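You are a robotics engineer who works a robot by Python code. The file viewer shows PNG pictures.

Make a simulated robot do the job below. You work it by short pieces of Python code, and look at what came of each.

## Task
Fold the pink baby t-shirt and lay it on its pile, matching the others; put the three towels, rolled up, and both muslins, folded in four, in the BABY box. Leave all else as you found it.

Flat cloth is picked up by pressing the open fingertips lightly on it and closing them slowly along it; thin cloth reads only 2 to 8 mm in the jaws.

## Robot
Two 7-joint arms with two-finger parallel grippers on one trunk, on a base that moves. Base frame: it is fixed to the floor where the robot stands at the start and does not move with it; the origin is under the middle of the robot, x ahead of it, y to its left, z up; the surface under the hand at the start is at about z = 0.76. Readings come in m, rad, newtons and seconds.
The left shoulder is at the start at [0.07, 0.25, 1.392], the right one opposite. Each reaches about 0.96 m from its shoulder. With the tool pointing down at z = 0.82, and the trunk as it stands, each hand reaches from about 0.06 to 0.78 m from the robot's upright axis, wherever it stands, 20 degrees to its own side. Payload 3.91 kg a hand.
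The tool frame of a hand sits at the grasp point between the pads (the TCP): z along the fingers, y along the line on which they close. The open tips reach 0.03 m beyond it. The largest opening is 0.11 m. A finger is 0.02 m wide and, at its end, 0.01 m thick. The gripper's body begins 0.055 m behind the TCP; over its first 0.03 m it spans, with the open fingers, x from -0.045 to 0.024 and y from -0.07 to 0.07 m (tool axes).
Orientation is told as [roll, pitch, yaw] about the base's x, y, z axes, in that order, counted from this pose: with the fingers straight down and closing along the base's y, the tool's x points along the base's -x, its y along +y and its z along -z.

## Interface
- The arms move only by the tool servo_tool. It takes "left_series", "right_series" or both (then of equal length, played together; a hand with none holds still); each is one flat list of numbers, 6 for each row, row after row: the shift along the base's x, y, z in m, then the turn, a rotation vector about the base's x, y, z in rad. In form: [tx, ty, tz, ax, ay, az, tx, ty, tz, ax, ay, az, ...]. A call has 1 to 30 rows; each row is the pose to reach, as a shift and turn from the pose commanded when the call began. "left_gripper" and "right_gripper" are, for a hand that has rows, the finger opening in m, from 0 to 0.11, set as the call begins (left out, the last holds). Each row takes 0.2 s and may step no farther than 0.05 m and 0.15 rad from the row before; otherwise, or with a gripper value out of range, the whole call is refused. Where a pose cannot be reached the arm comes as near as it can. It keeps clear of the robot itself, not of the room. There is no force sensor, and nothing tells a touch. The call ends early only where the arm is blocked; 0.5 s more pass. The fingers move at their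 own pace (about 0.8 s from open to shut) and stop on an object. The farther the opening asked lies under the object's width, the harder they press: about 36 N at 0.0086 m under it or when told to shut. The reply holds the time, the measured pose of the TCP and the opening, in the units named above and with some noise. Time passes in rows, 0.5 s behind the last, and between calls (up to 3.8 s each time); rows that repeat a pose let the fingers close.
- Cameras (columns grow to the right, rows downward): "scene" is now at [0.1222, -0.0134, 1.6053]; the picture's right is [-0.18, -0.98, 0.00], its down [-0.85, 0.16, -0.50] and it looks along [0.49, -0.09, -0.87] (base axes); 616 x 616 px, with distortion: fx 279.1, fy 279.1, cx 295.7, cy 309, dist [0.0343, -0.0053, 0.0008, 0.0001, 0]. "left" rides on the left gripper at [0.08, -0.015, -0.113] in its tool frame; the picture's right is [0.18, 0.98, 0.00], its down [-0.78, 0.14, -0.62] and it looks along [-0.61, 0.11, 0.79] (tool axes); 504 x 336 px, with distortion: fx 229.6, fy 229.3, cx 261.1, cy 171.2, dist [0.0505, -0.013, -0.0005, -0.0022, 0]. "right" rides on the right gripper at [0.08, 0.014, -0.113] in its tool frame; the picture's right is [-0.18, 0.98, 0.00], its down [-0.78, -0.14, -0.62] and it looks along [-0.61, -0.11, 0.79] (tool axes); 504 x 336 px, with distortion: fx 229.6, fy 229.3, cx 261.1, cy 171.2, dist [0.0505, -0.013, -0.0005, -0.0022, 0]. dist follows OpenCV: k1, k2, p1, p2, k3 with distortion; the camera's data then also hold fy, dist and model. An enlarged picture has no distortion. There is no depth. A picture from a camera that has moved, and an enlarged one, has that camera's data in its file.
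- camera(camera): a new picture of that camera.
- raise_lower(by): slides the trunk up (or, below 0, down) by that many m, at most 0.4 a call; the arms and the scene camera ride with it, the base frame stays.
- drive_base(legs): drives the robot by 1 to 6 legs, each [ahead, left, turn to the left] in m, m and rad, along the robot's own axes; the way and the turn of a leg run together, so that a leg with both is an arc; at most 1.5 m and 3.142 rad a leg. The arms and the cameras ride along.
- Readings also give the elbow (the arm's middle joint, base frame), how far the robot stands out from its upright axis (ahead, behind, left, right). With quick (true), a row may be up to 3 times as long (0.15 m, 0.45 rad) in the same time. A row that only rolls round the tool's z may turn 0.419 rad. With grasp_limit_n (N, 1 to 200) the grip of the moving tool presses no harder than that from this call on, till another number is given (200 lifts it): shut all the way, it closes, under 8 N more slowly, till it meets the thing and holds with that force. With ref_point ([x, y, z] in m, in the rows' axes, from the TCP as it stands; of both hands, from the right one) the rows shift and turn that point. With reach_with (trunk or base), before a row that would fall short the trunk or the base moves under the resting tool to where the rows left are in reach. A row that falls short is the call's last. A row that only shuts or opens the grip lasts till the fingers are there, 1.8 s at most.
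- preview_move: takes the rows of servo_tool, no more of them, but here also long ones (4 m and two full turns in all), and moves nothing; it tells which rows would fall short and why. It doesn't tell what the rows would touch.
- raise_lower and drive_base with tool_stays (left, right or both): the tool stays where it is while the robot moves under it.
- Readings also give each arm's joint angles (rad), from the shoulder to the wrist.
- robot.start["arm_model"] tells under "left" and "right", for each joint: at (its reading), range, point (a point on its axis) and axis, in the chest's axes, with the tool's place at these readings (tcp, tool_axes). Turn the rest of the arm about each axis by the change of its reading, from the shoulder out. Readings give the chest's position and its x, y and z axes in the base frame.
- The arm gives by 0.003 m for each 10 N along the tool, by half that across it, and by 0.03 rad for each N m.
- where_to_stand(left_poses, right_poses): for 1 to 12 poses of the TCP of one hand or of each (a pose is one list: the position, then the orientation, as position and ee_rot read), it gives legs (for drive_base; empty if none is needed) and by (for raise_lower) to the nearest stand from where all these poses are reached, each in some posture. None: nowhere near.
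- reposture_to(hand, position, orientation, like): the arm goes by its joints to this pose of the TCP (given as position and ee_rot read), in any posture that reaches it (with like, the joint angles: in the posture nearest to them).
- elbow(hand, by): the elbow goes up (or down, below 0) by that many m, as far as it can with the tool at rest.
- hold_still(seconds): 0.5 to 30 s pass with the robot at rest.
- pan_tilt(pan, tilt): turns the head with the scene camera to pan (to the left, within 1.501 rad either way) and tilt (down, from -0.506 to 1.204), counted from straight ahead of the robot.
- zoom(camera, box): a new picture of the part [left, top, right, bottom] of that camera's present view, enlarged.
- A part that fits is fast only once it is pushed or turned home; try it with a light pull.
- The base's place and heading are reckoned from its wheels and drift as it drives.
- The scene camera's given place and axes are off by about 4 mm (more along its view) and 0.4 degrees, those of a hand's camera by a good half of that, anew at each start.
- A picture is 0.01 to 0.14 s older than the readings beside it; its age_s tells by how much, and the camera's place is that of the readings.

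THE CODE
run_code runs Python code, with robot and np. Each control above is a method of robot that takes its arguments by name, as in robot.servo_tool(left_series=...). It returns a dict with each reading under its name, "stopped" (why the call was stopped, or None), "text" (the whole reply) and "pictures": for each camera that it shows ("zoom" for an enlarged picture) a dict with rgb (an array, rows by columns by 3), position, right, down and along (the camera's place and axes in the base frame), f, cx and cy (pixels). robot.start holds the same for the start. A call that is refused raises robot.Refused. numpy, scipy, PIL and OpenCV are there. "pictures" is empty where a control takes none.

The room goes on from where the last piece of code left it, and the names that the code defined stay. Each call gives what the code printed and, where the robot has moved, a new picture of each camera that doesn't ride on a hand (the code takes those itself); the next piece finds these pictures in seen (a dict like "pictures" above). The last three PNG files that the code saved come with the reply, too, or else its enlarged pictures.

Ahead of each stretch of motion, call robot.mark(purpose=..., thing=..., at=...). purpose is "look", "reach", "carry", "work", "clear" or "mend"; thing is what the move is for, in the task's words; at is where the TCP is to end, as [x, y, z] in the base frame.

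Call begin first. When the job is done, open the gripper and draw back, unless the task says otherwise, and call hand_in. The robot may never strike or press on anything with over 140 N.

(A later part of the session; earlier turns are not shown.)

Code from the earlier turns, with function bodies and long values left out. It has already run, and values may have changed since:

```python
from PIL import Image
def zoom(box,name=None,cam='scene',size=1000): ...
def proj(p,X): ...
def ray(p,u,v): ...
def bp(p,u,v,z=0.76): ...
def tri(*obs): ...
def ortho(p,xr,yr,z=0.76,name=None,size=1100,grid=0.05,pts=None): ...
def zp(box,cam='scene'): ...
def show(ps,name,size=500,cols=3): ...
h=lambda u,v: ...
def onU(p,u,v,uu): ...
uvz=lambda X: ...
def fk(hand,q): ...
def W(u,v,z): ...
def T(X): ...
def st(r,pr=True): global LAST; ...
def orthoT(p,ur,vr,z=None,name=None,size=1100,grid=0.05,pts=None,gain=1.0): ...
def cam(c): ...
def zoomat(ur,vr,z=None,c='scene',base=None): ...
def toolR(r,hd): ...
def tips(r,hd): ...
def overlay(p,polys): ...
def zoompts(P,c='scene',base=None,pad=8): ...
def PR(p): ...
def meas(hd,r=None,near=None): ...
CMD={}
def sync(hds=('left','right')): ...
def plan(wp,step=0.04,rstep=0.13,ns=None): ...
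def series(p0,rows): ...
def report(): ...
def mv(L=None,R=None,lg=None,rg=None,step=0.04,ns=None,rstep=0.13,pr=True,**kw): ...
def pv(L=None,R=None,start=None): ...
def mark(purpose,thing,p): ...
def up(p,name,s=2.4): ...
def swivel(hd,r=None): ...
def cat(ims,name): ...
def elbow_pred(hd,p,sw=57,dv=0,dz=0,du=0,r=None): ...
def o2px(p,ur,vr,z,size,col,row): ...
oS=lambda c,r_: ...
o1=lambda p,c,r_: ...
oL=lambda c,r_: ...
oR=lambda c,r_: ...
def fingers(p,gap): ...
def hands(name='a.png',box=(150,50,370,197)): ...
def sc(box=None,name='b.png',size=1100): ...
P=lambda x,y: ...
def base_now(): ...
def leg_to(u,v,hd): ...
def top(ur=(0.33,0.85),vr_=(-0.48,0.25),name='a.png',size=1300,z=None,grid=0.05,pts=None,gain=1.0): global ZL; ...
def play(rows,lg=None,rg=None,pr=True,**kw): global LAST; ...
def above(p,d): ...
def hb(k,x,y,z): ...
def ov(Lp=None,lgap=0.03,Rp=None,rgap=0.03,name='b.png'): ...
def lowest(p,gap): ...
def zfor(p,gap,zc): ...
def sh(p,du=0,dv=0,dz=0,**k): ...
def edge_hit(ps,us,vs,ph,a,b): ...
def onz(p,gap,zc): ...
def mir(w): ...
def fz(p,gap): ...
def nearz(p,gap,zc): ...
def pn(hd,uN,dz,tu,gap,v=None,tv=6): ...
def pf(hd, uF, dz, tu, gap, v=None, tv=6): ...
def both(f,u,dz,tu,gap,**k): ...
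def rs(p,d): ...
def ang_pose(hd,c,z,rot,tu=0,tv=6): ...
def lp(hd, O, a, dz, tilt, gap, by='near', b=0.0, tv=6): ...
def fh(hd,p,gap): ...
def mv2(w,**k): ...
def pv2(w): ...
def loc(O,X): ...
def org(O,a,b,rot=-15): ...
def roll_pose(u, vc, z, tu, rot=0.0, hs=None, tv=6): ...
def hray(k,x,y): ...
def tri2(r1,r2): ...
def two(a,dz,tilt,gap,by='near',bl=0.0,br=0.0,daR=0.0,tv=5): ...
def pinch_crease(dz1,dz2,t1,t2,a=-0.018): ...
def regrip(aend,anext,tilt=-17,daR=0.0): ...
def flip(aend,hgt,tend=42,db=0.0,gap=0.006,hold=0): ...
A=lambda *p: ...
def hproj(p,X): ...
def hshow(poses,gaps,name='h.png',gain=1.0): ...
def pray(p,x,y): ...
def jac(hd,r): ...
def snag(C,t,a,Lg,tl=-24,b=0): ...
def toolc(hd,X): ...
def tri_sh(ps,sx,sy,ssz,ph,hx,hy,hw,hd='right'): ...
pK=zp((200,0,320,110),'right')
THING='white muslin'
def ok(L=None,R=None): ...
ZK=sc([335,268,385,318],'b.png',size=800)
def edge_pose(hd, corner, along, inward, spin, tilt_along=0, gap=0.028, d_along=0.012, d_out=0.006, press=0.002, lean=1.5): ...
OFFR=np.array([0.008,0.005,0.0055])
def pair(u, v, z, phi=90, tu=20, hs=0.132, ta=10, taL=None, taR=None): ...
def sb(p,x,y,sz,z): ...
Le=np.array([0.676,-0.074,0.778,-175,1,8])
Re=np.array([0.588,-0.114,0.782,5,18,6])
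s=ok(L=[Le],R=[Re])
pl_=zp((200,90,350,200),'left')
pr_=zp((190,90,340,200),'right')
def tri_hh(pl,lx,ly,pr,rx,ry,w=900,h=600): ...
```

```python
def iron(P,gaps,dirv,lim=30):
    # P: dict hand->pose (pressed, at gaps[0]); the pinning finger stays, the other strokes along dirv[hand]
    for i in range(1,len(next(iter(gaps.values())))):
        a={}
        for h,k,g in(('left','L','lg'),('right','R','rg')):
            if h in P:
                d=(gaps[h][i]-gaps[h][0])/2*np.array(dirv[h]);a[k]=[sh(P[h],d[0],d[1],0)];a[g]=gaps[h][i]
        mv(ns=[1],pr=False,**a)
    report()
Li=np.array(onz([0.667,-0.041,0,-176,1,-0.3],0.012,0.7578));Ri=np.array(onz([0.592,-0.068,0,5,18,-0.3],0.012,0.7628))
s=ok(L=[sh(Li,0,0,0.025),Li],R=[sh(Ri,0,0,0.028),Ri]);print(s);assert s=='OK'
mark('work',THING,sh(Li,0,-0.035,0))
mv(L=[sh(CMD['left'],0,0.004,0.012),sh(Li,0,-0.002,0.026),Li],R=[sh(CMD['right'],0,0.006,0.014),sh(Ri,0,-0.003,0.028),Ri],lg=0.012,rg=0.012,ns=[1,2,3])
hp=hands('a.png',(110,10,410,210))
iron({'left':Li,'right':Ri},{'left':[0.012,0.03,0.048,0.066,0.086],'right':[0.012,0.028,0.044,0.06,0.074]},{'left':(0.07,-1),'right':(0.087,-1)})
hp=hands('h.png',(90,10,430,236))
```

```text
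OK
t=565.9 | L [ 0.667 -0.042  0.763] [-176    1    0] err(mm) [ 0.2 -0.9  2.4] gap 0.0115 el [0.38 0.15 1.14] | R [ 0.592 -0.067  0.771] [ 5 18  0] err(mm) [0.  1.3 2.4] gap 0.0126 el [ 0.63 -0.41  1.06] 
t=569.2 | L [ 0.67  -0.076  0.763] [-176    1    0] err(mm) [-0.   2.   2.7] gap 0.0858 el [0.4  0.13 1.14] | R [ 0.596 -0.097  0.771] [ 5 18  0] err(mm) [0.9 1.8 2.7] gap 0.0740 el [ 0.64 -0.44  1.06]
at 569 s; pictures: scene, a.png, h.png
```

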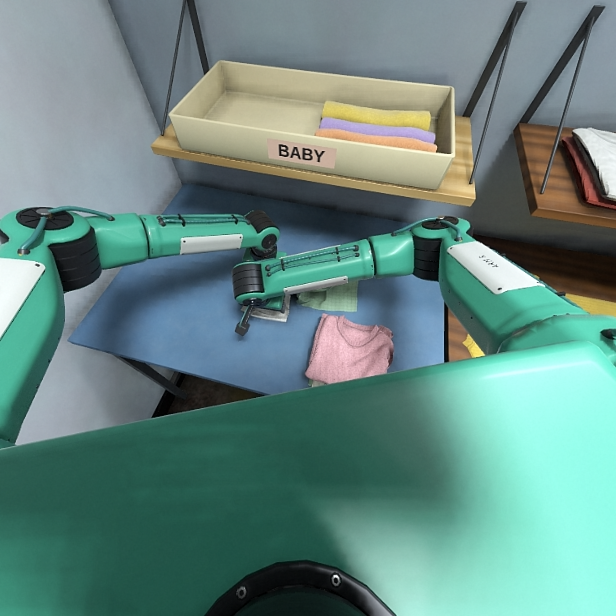

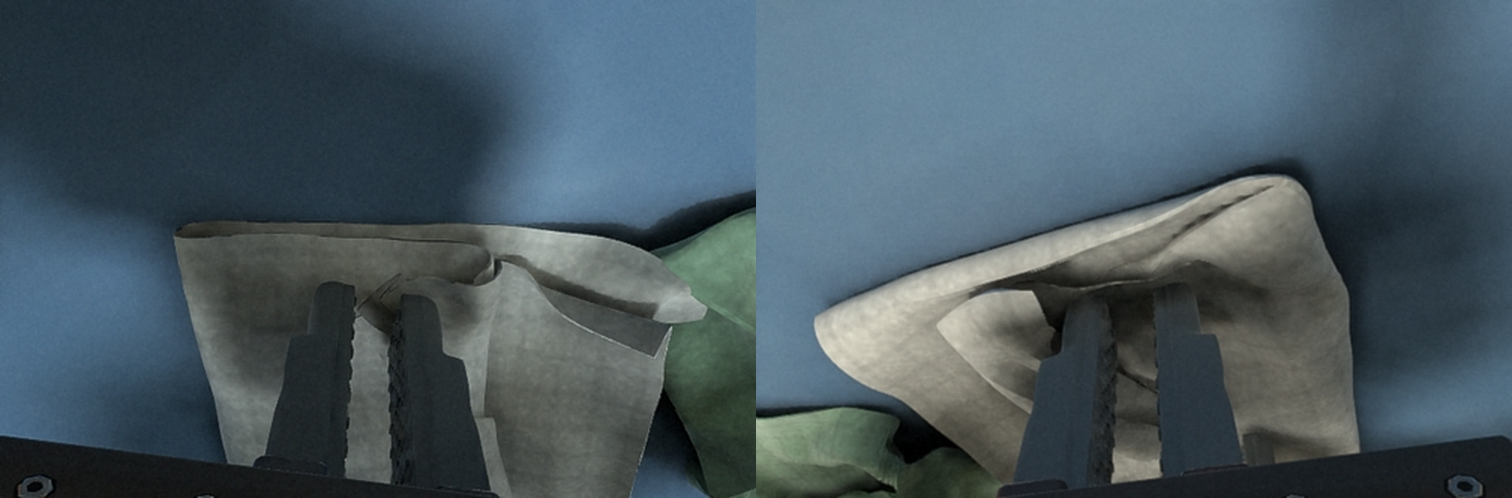

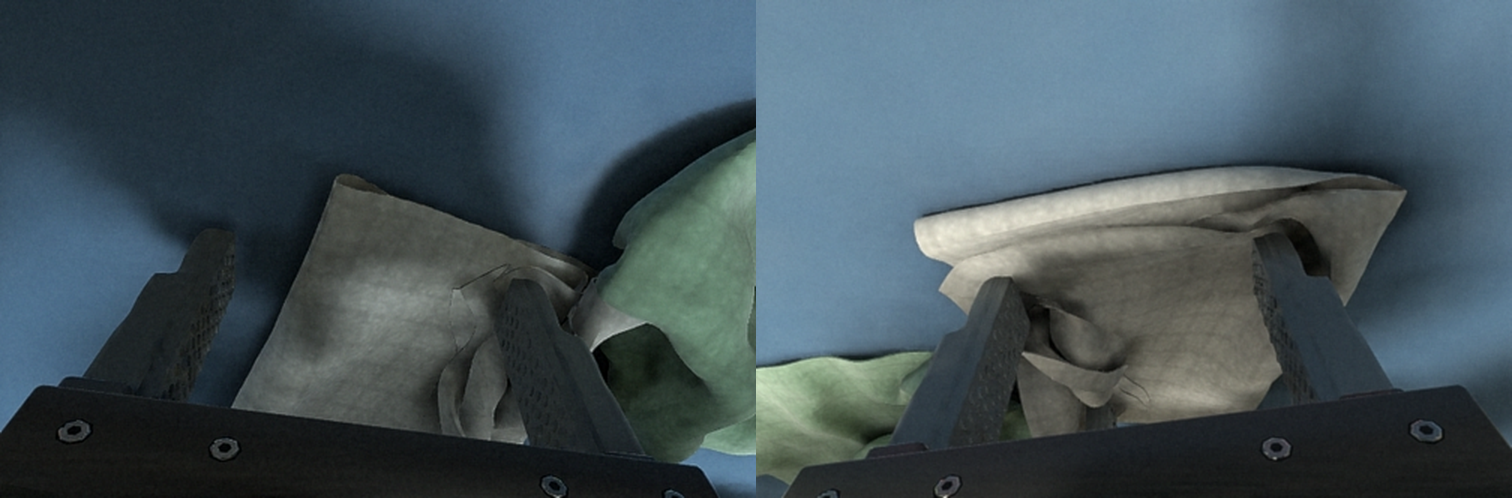

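```python
La=[0.655,0.015,0.845,-150,8,-14];Ra=[0.575,-0.17,0.875,35,18,18]
mark('mend',THING,La)
wl=[sh(CMD['left'],0,0,0.025),La];wr=[sh(CMD['right'],0,0,0.03),Ra]
s=ok(L=wl,R=wr);print(s);assert s=='OK'
mv(L=wl,R=wr,lg=0.04,rg=0.04,ns=[2,4]) if False else None
mv(L=[wl[0]],R=[wr[0]],ns=[2],pr=False)
mv(L=[wl[1]],R=[wr[1]],lg=0.04,rg=0.04)
top((0.48,0.85),(-0.35,0.12),name='t.png',size=1100,z=0.765)
hp=hands('h.png',(0,0,504,336))
```

```text
OK
t=571.6 | L [0.655 0.016 0.844] [-150    8  -14] err(mm) [-0.   1.1 -1.2] gap 0.0440 el [0.31 0.24 1.17] | R [ 0.575 -0.169  0.874] [35 18 18] err(mm) [-0.5  0.7 -1.3] gap 0.0403 el [ 0.67 -0.56  1.13]
at 572 s; pictures: scene, t.png, h.png
```

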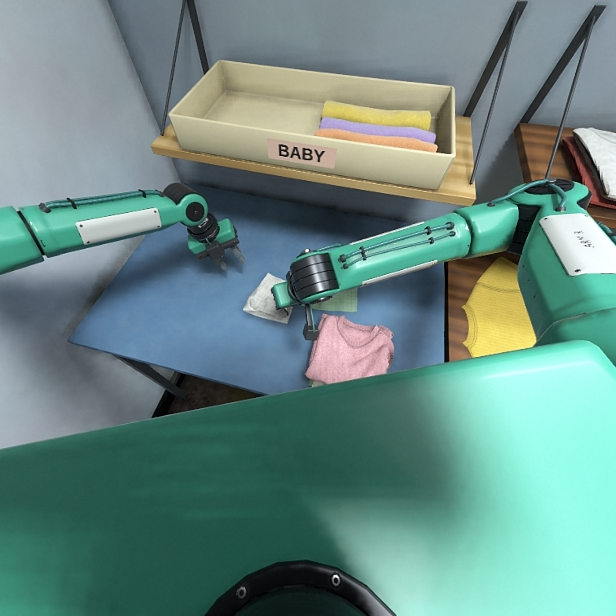

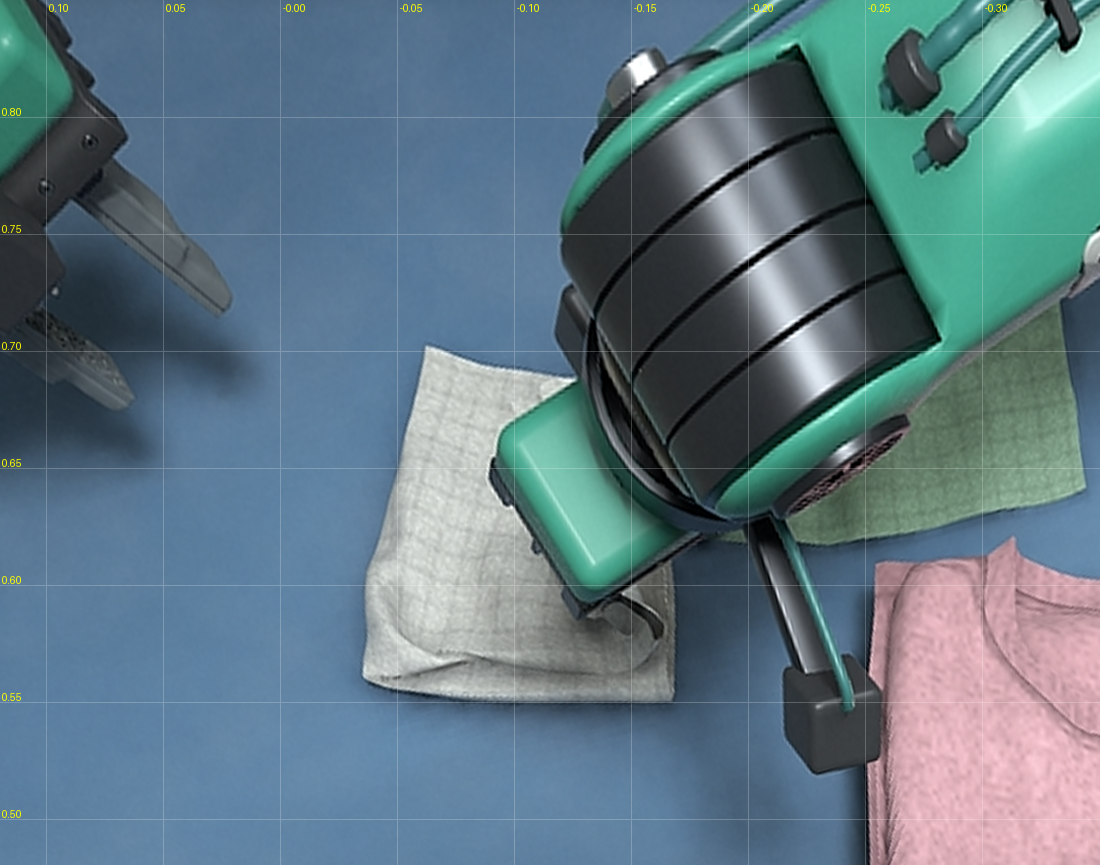

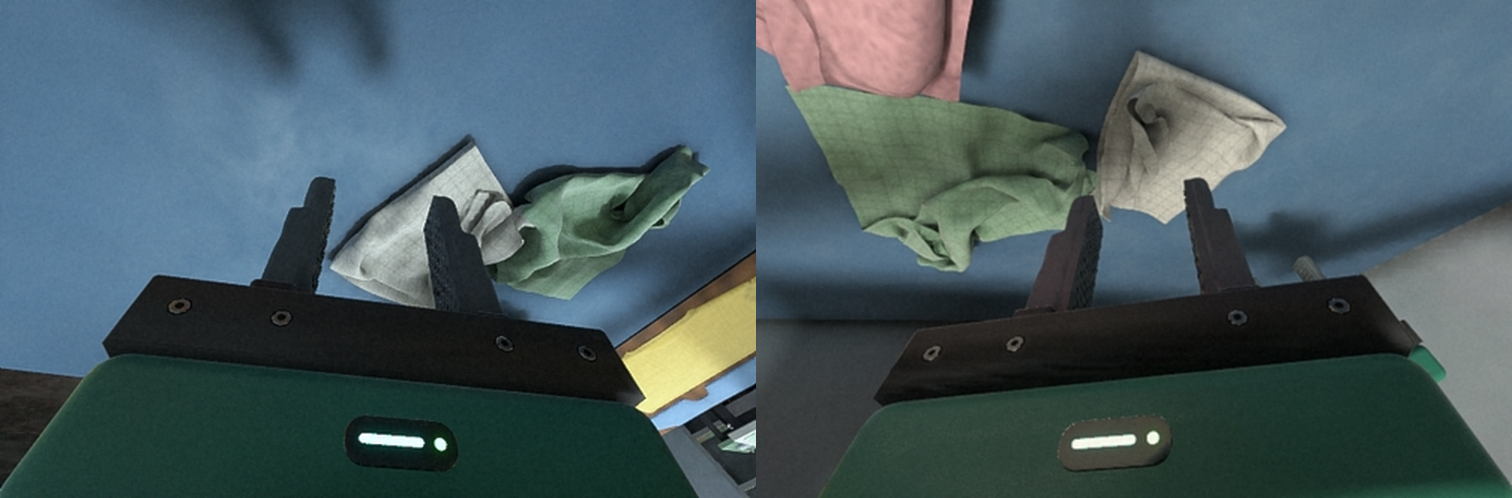

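```python
pl_=zp((280,85,400,175),'left');pr_=zp((195,25,375,160),'right')
Image.fromarray(np.clip(pl_['rgb']*1.3,0,255).astype(np.uint8)).resize((1200,790),Image.LANCZOS).save('l.png')
Image.fromarray(np.clip(pr_['rgb']*1.6,0,255).astype(np.uint8)).resize((1200,790),Image.LANCZOS).save('h.png')
a1=orthoT(pl_,(0.54,0.74),(-0.22,-0.02),z=0.768,size=700,grid=0.02,gain=1.3)[0]
a2=orthoT(pr_,(0.54,0.74),(-0.22,-0.02),z=0.773,size=700,grid=0.02,gain=1.6)[0]
cat([a1,a2],'o.png')
```

```text
at 572 s; pictures: l.png, h.png, o.png
```

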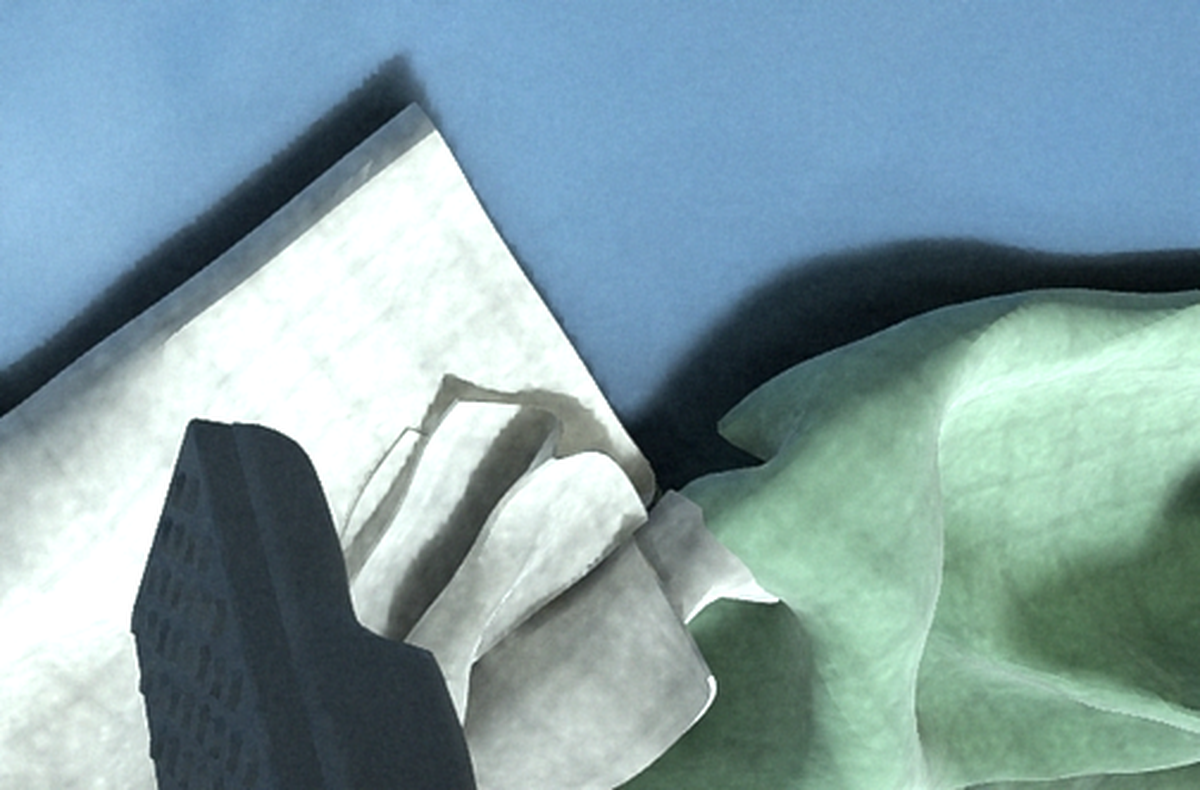

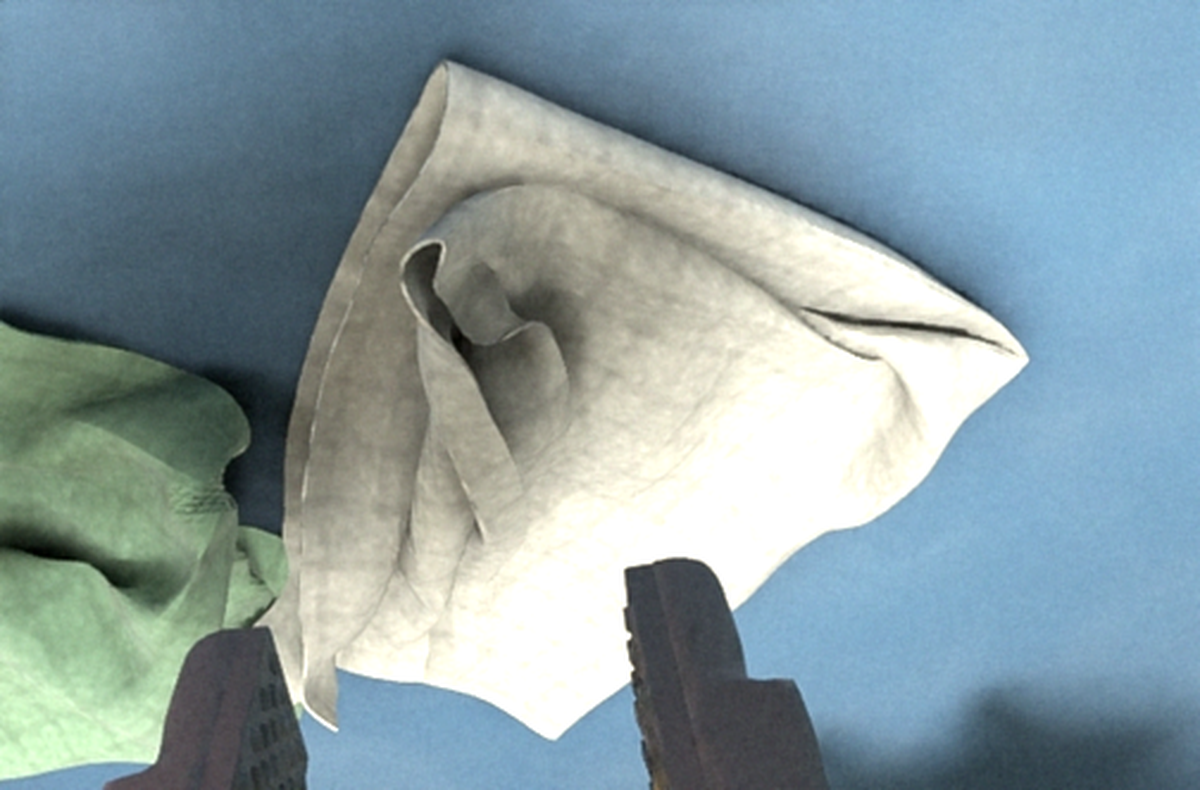

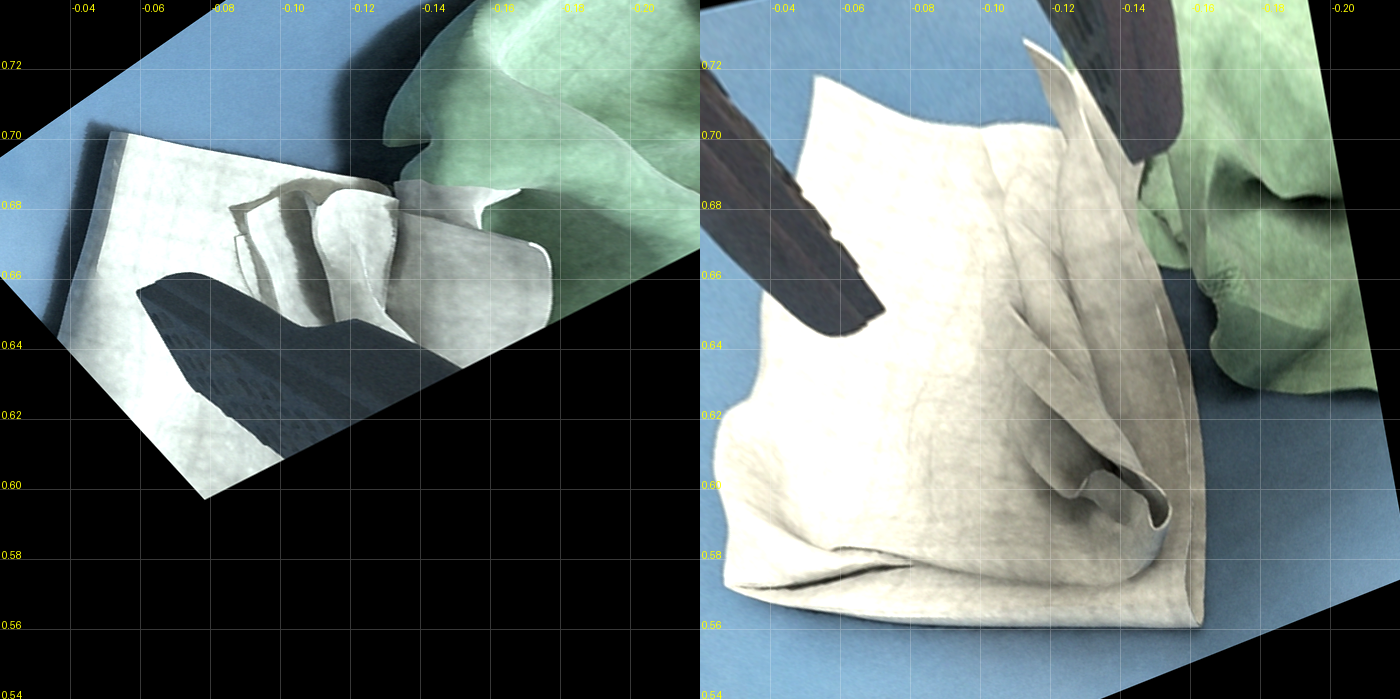

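```python
LP=edge_pose('left',(0.702,-0.052),(-1,0.2),(0,-1),-191,tilt_along=0,gap=0.036,d_along=0.024,d_out=0.008,lean=3.0,press=0.003)
RP=edge_pose('right',(0.570,-0.025),(1,-0.08),(0,-1),-5,tilt_along=18,gap=0.036,d_along=0.018,d_out=0.008,lean=2.5,press=0.002)
print(LP,RP)
wl=[sh(LP,-0.004,0.012,0.05,sp=-180),sh(LP,0,0,0.028)];wr=[sh(RP,0,-0.03,0.06,sp=5),sh(RP,0,0,0.032)]
s=ok(L=wl+[LP],R=wr+[RP]);print(s);assert s=='OK'
mark('mend',THING,LP)
mv(L=wl,R=wr,lg=0.036,rg=0.036,rstep=0.14)
hp=hands('h.png',(110,10,410,210));hshow([LP,RP],[0.036,0.036],gain=1.3)
```

```text
[ 6.76504902e-01 -5.70990195e-02  7.57965475e-01 -1.91000000e+02
 -5.88348405e-01 -2.94174203e+00] [ 0.58714522 -0.03640357  0.76612952 -5.         17.74331196 -3.9274522 ]
OK
t=573.9 | L [ 0.676 -0.056  0.785] [-191   -1   -3] err(mm) [-0.4  0.9 -1.3] gap 0.0363 el [0.39 0.14 1.15] | R [ 0.587 -0.036  0.797] [-5 18 -4] err(mm) [ 0.1  0.4 -0.9] gap 0.0363 el [ 0.62 -0.37  1.08]
at 574 s; pictures: scene, h.png
```

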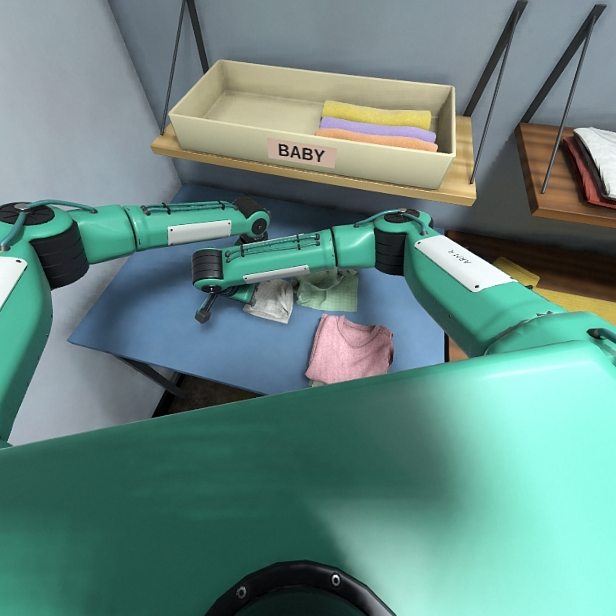

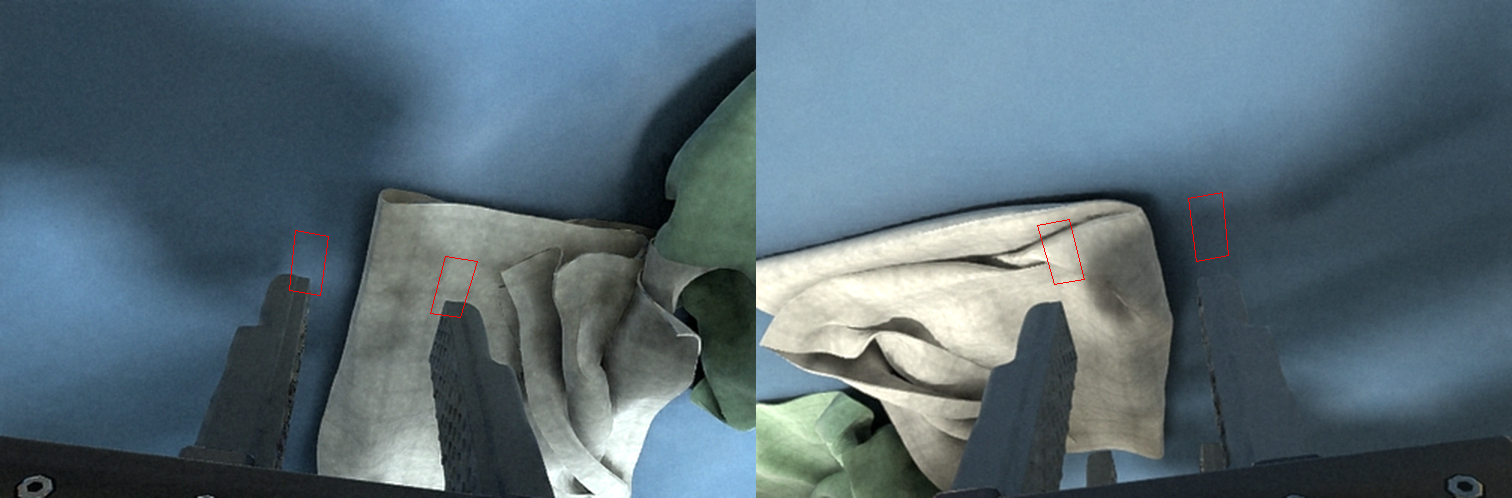

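```python
LP2=sh(LP,0.001,-0.004,0);RP2=sh(RP,0.003,-0.004,0)
mv(L=[LP2],R=[RP2],ns=[3])
mv(L=[sh(LP2,0,0,0.0005)],R=[sh(RP2,0,0,0.0005)],lg=0,rg=0,ns=[3],grasp_limit_n=22)
hp=hands('a.png',(140,30,380,190))
dLR=CMD['left'][:2]-CMD['right'][:2];print(dLR,np.linalg.norm(dLR))
wl=[[0.674,-0.066,0.785,-188,1,-3],[0.668,-0.090,0.845,-182,4,-2],[0.664,-0.112,0.905,-178,7,0]]
wr=[[0.588,-0.049,0.792,-3,19,-3],[0.580,-0.084,0.853,1,23,-2],[0.576,-0.113,0.912,2,27,0]]
s=ok(L=wl,R=wr);print(s);assert s=='OK'
mark('mend',THING,wl[-1])
mv(L=wl,R=wr,step=0.03)
hp=hands('h.png',(60,0,460,266))
ps=sc([225,235,345,345],'b.png',size=900)
```

```text
t=575.0 | L [ 0.677 -0.06   0.76 ] [-191    0   -3] err(mm) [-0.1  0.9  2.3] gap 0.0359 el [0.39 0.13 1.13] | R [ 0.59  -0.039  0.769] [-5 18 -4] err(mm) [-0.   1.2  2.6] gap 0.0363 el [ 0.61 -0.37  1.06] 
t=577.3 | L [ 0.678 -0.06   0.761] [-191    0   -3] err(mm) [0.6 0.8 2.6] gap 0.0078 el [0.39 0.13 1.13] | R [ 0.591 -0.039  0.769] [-5 18 -4] err(mm) [0.5 0.9 2.8] gap 0.0030 el [ 0.61 -0.37  1.06] 
[ 0.08735968 -0.02069545] 0.0897775884650337
OK
t=579.2 | L [ 0.664 -0.111  0.904] [-178    7    0] err(mm) [-0.2  0.5 -1. ] gap 0.0026 el [0.39 0.15 1.22] | R [ 0.576 -0.113  0.911] [ 2 27  0] err(mm) [ 0.2  0.2 -1.1] gap 0.0030 el [ 0.66 -0.43  1.14]
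at 580 s; pictures: scene, a.png, h.png, b.png
```

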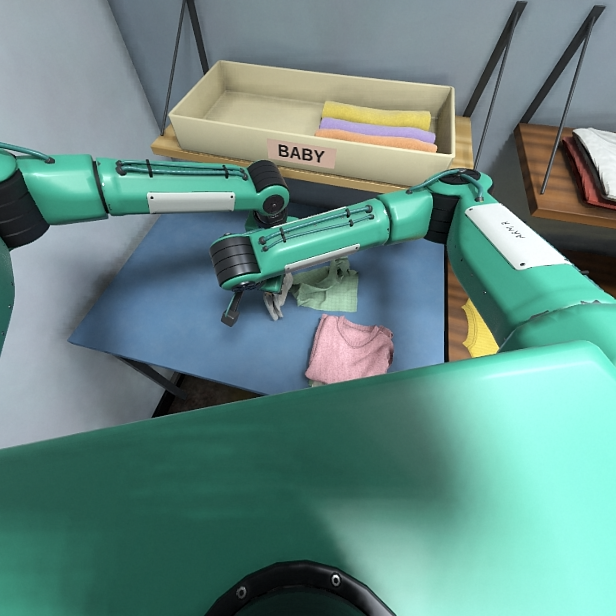

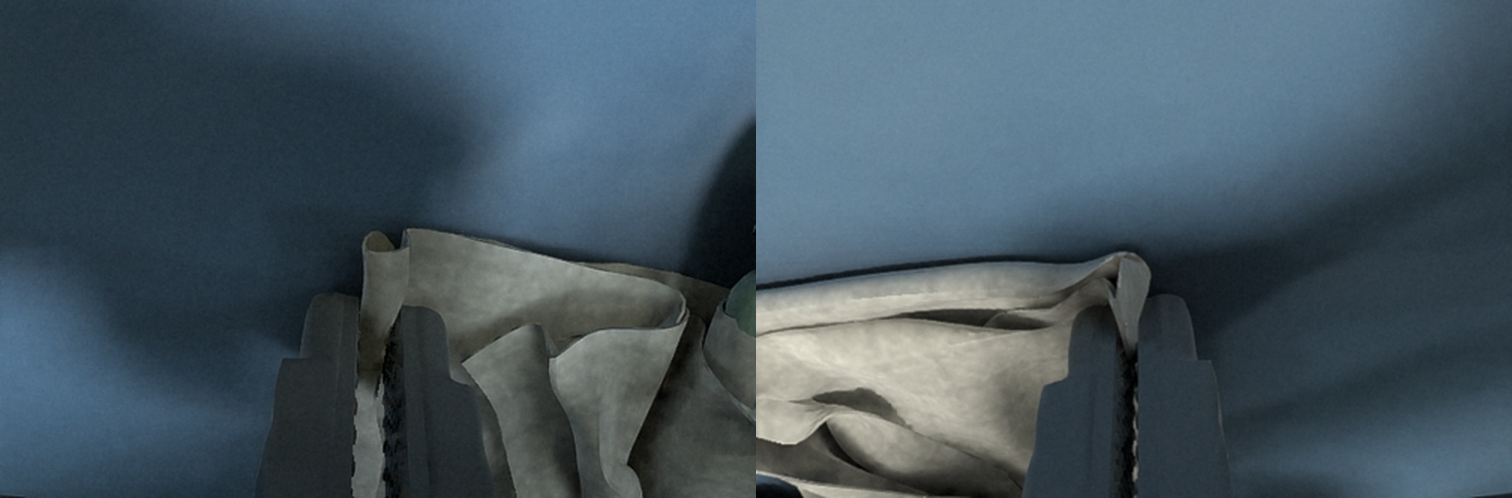

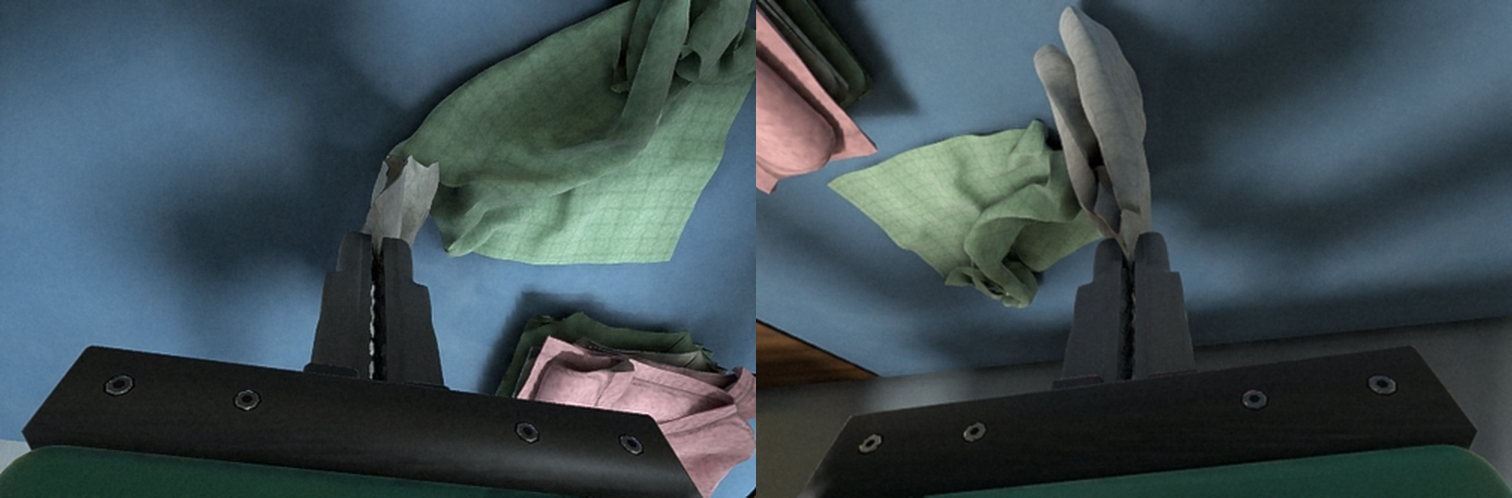

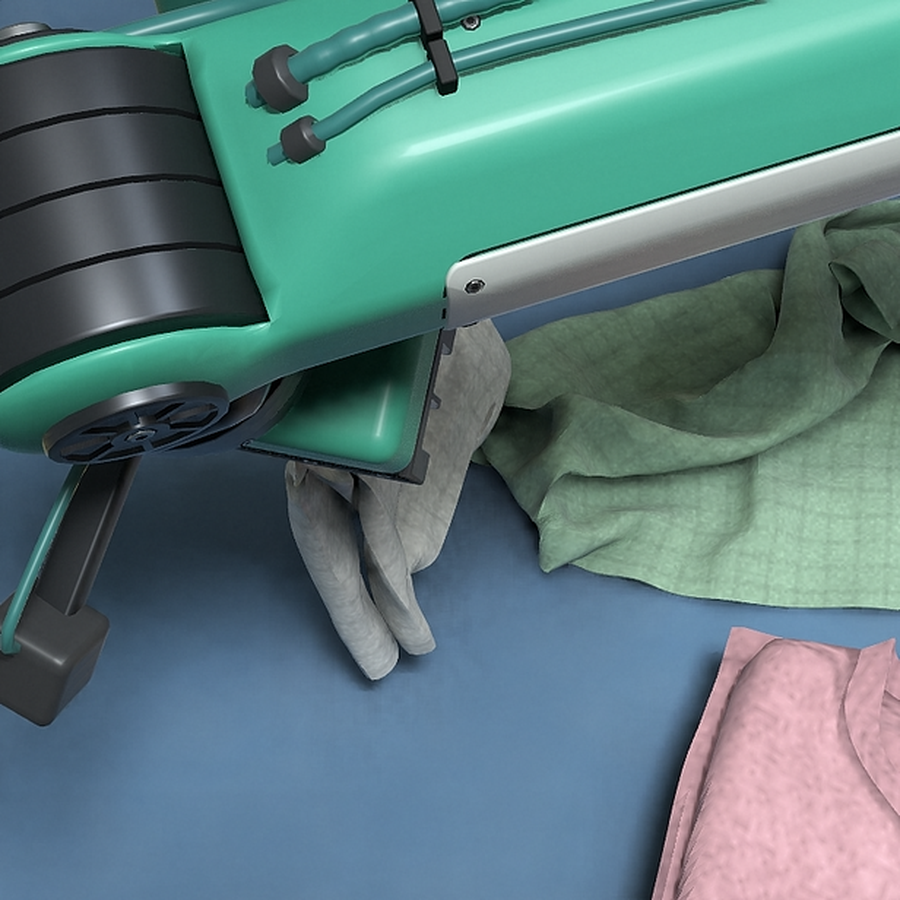

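```python
wl=[[0.664,-0.100,0.886,-178,6,-2],[0.662,-0.050,0.830,-178,4,-8],[0.660,-0.004,0.786,-178,2,-14],[0.660,0.010,0.774,-178,1,-15]]
wr=[[0.576,-0.101,0.893,2,26,-2],[0.574,-0.051,0.838,2,23,-8],[0.572,-0.005,0.794,2,20,-14],[0.572,0.009,0.782,2,19,-15]]
s=ok(L=wl,R=wr);print(s);assert s=='OK'
mark('mend',THING,wl[-1])
mv(L=wl,R=wr,step=0.022)
hp=hands('h.png',(60,0,460,266))
pl_=robot.camera(camera='left')['pictures']['left'];pr_=robot.camera(camera='right')['pictures']['right']
top((0.48,0.85),(-0.35,0.12),name='t.png',size=1100,z=0.765)
```

```text
OK
t=582.7 | L [0.66  0.011 0.773] [-178    1  -15] err(mm) [ 0.2  1.  -1. ] gap 0.0026 el [0.34 0.2  1.13] | R [0.572 0.01  0.781] [  2  19 -15] err(mm) [ 0.2  0.9 -1.4] gap 0.0030 el [ 0.57 -0.29  1.08]
at 583 s; pictures: scene, h.png, t.png
```

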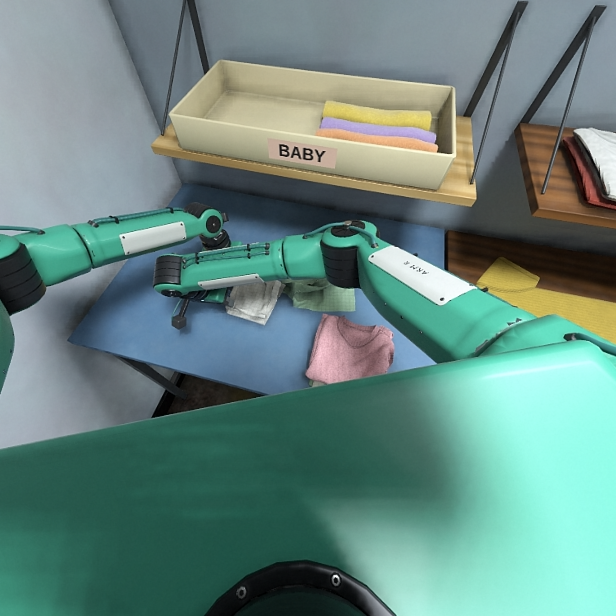

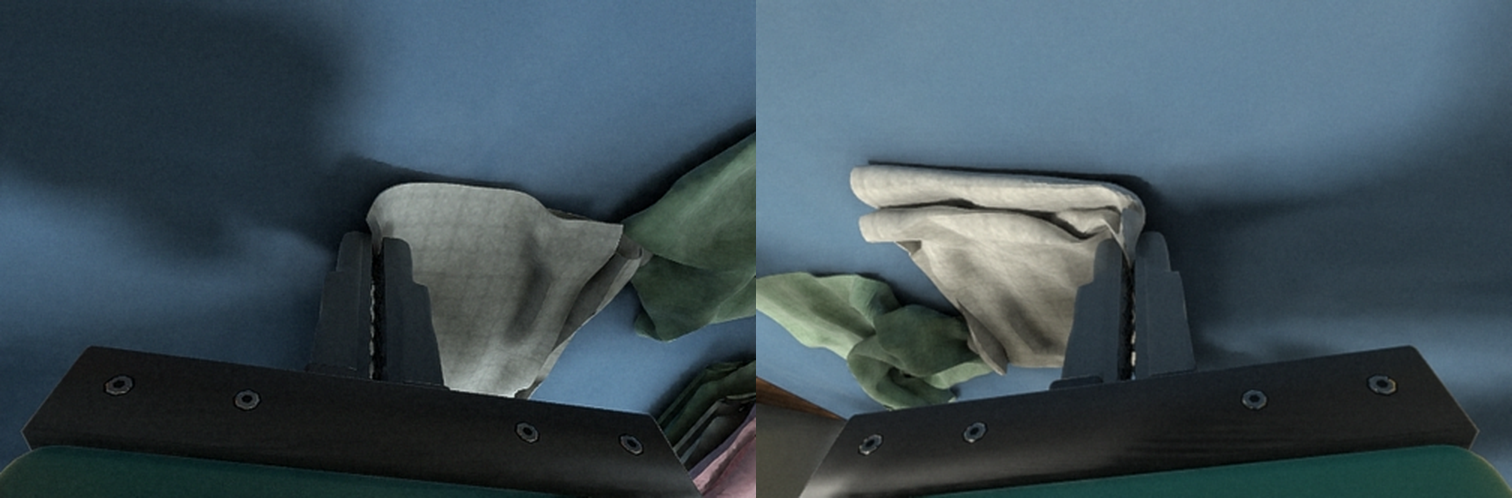

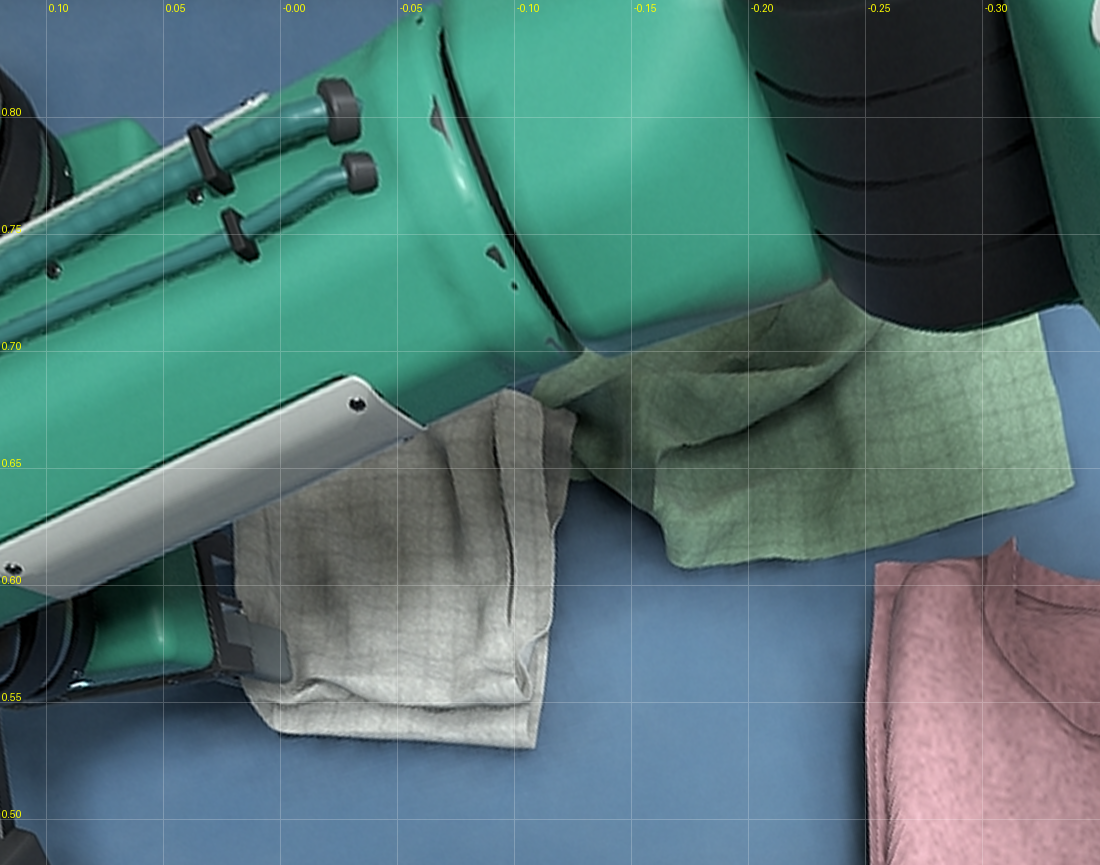

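```python
L0=CMD['left'].copy();R0=CMD['right'].copy()
mark('clear',THING,sh(L0,0,0.03,0.06))
wl=[sh(L0,0,0.004,0.001),sh(L0,0,0.022,0.003),sh(L0,0,0.03,0.03),[0.675,0.02,0.85,-150,12,-16]]
wr=[sh(R0,0,0.004,0.001),sh(R0,0,0.022,0.003),sh(R0,0,0.026,0.035),[0.58,-0.08,0.875,25,19,10]]
wl+=[[0.69,-0.01,0.86,-120,20,-18]];wr+=[[0.62,-0.27,0.90,50,18,20]]
s=ok(L=wl,R=wr);print(s);assert s=='OK'
mv(L=wl,R=wr,lg=0.022,rg=0.022,ns=[2,2,1,None,None],step=0.045,rstep=0.14)
top((0.48,0.92),(-0.45,0.12),name='t.png',size=1200,z=0.765)
hp=hands('h.png',(0,0,504,336))
```

```text
OK
t=587.0 | L [ 0.69  -0.01   0.859] [-120   20  -18] err(mm) [-0.1  0.  -0.9] gap 0.0218 el [0.31 0.24 1.17] | R [ 0.621 -0.271  0.899] [50 18 20] err(mm) [ 0.9 -0.6 -1.4] gap 0.0218 el [ 0.64 -0.69  1.18]
at 587 s; pictures: scene, t.png, h.png
```

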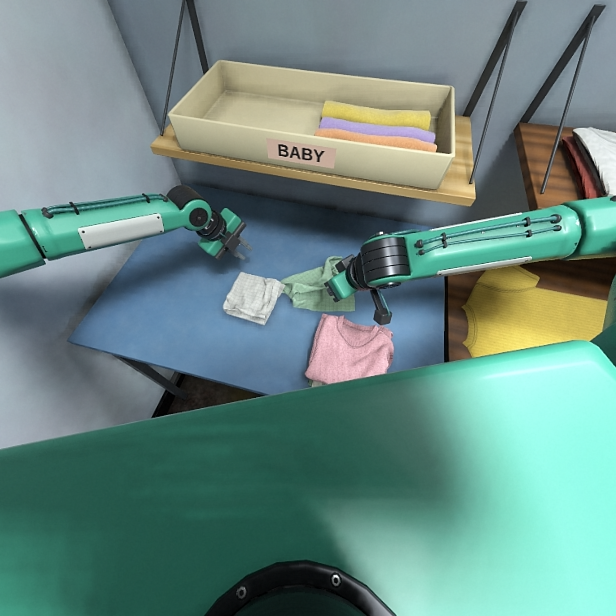

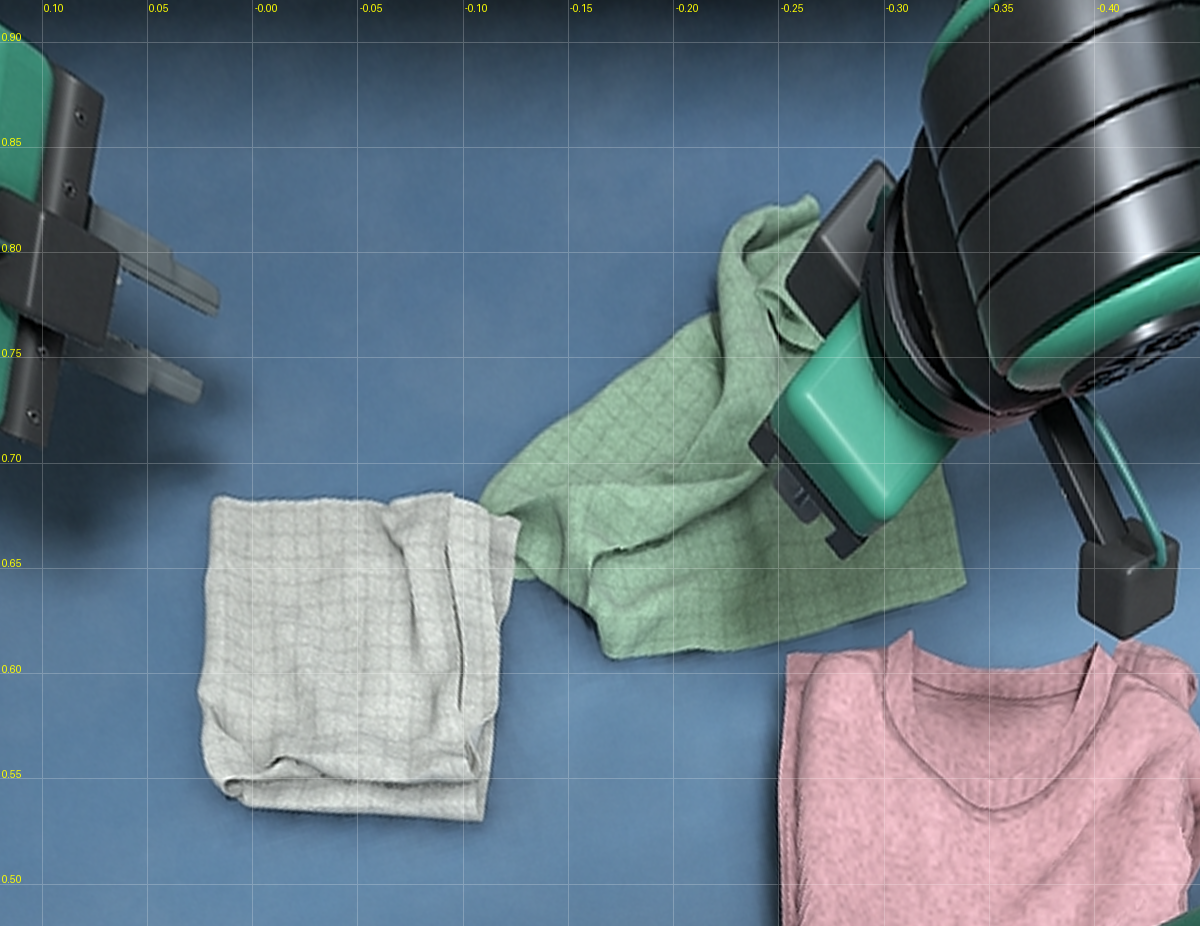

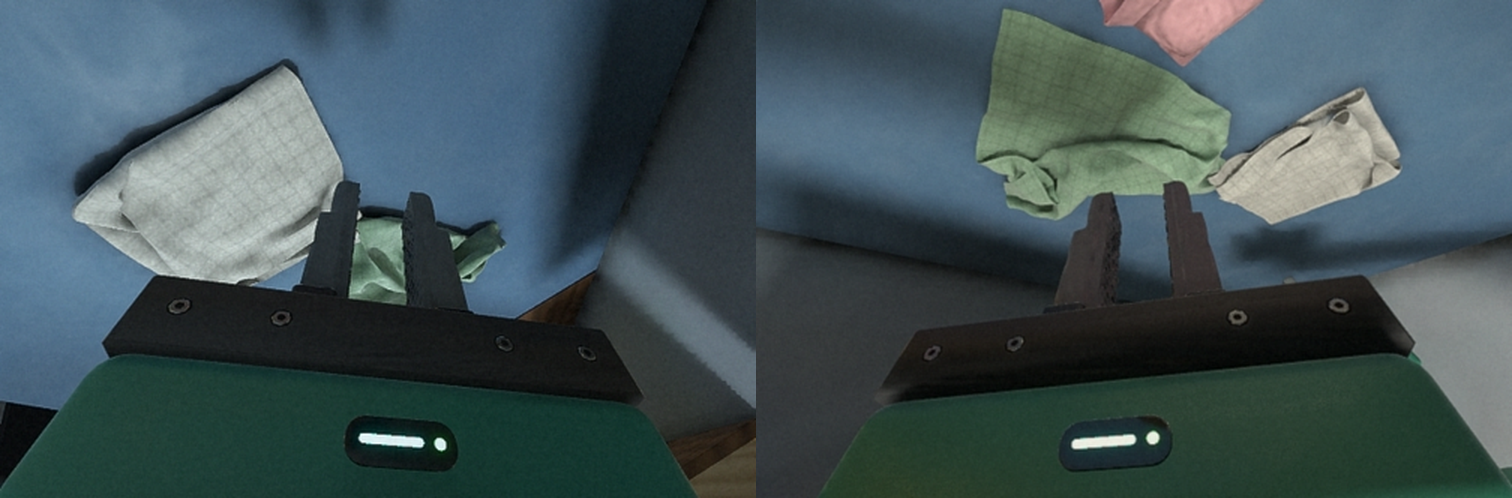

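```python
for n,s_,h_ in (('K3',(412,425),(720,330)),('uturn',(305,300),(683,690)),('farhem',(495,322),(400,258)),('far bulge',(465,180),(268,455)),('hem lower',(325,385),(775,440))):
    print(n,tri_sh(ZK,*s_,800,pK,*h_,1260))
pr_=zp((140,90,215,150),'right')
Image.fromarray(np.clip(pr_['rgb']*1.8,0,255).astype(np.uint8)).resize((1200,790),Image.LANCZOS).save('h.png')
pl_=zp((270,135,350,200),'left')
Image.fromarray(np.clip(pl_['rgb']*1.8,0,255).astype(np.uint8)).resize((1200,790),Image.LANCZOS).save('l.png')
pq=zp((270,55,330,135),'right')
Image.fromarray(np.clip(pq['rgb']*1.6,0,255).astype(np.uint8)).resize((1200,790),Image.LANCZOS).save('a.png')
```

```text
K3 (array([ 0.7942, -0.3538,  0.7749]), 0.0045)
uturn (array([ 0.8038, -0.3256,  0.7973]), 0.005)
farhem (array([ 0.8337, -0.3689,  0.7659]), 0.0077)
far bulge (array([ 0.8607, -0.3563,  0.7765]), 0.0068)
hem lower (array([ 0.8026, -0.3351,  0.7657]), 0.0007)
at 587 s; pictures: h.png, l.png, a.png
```

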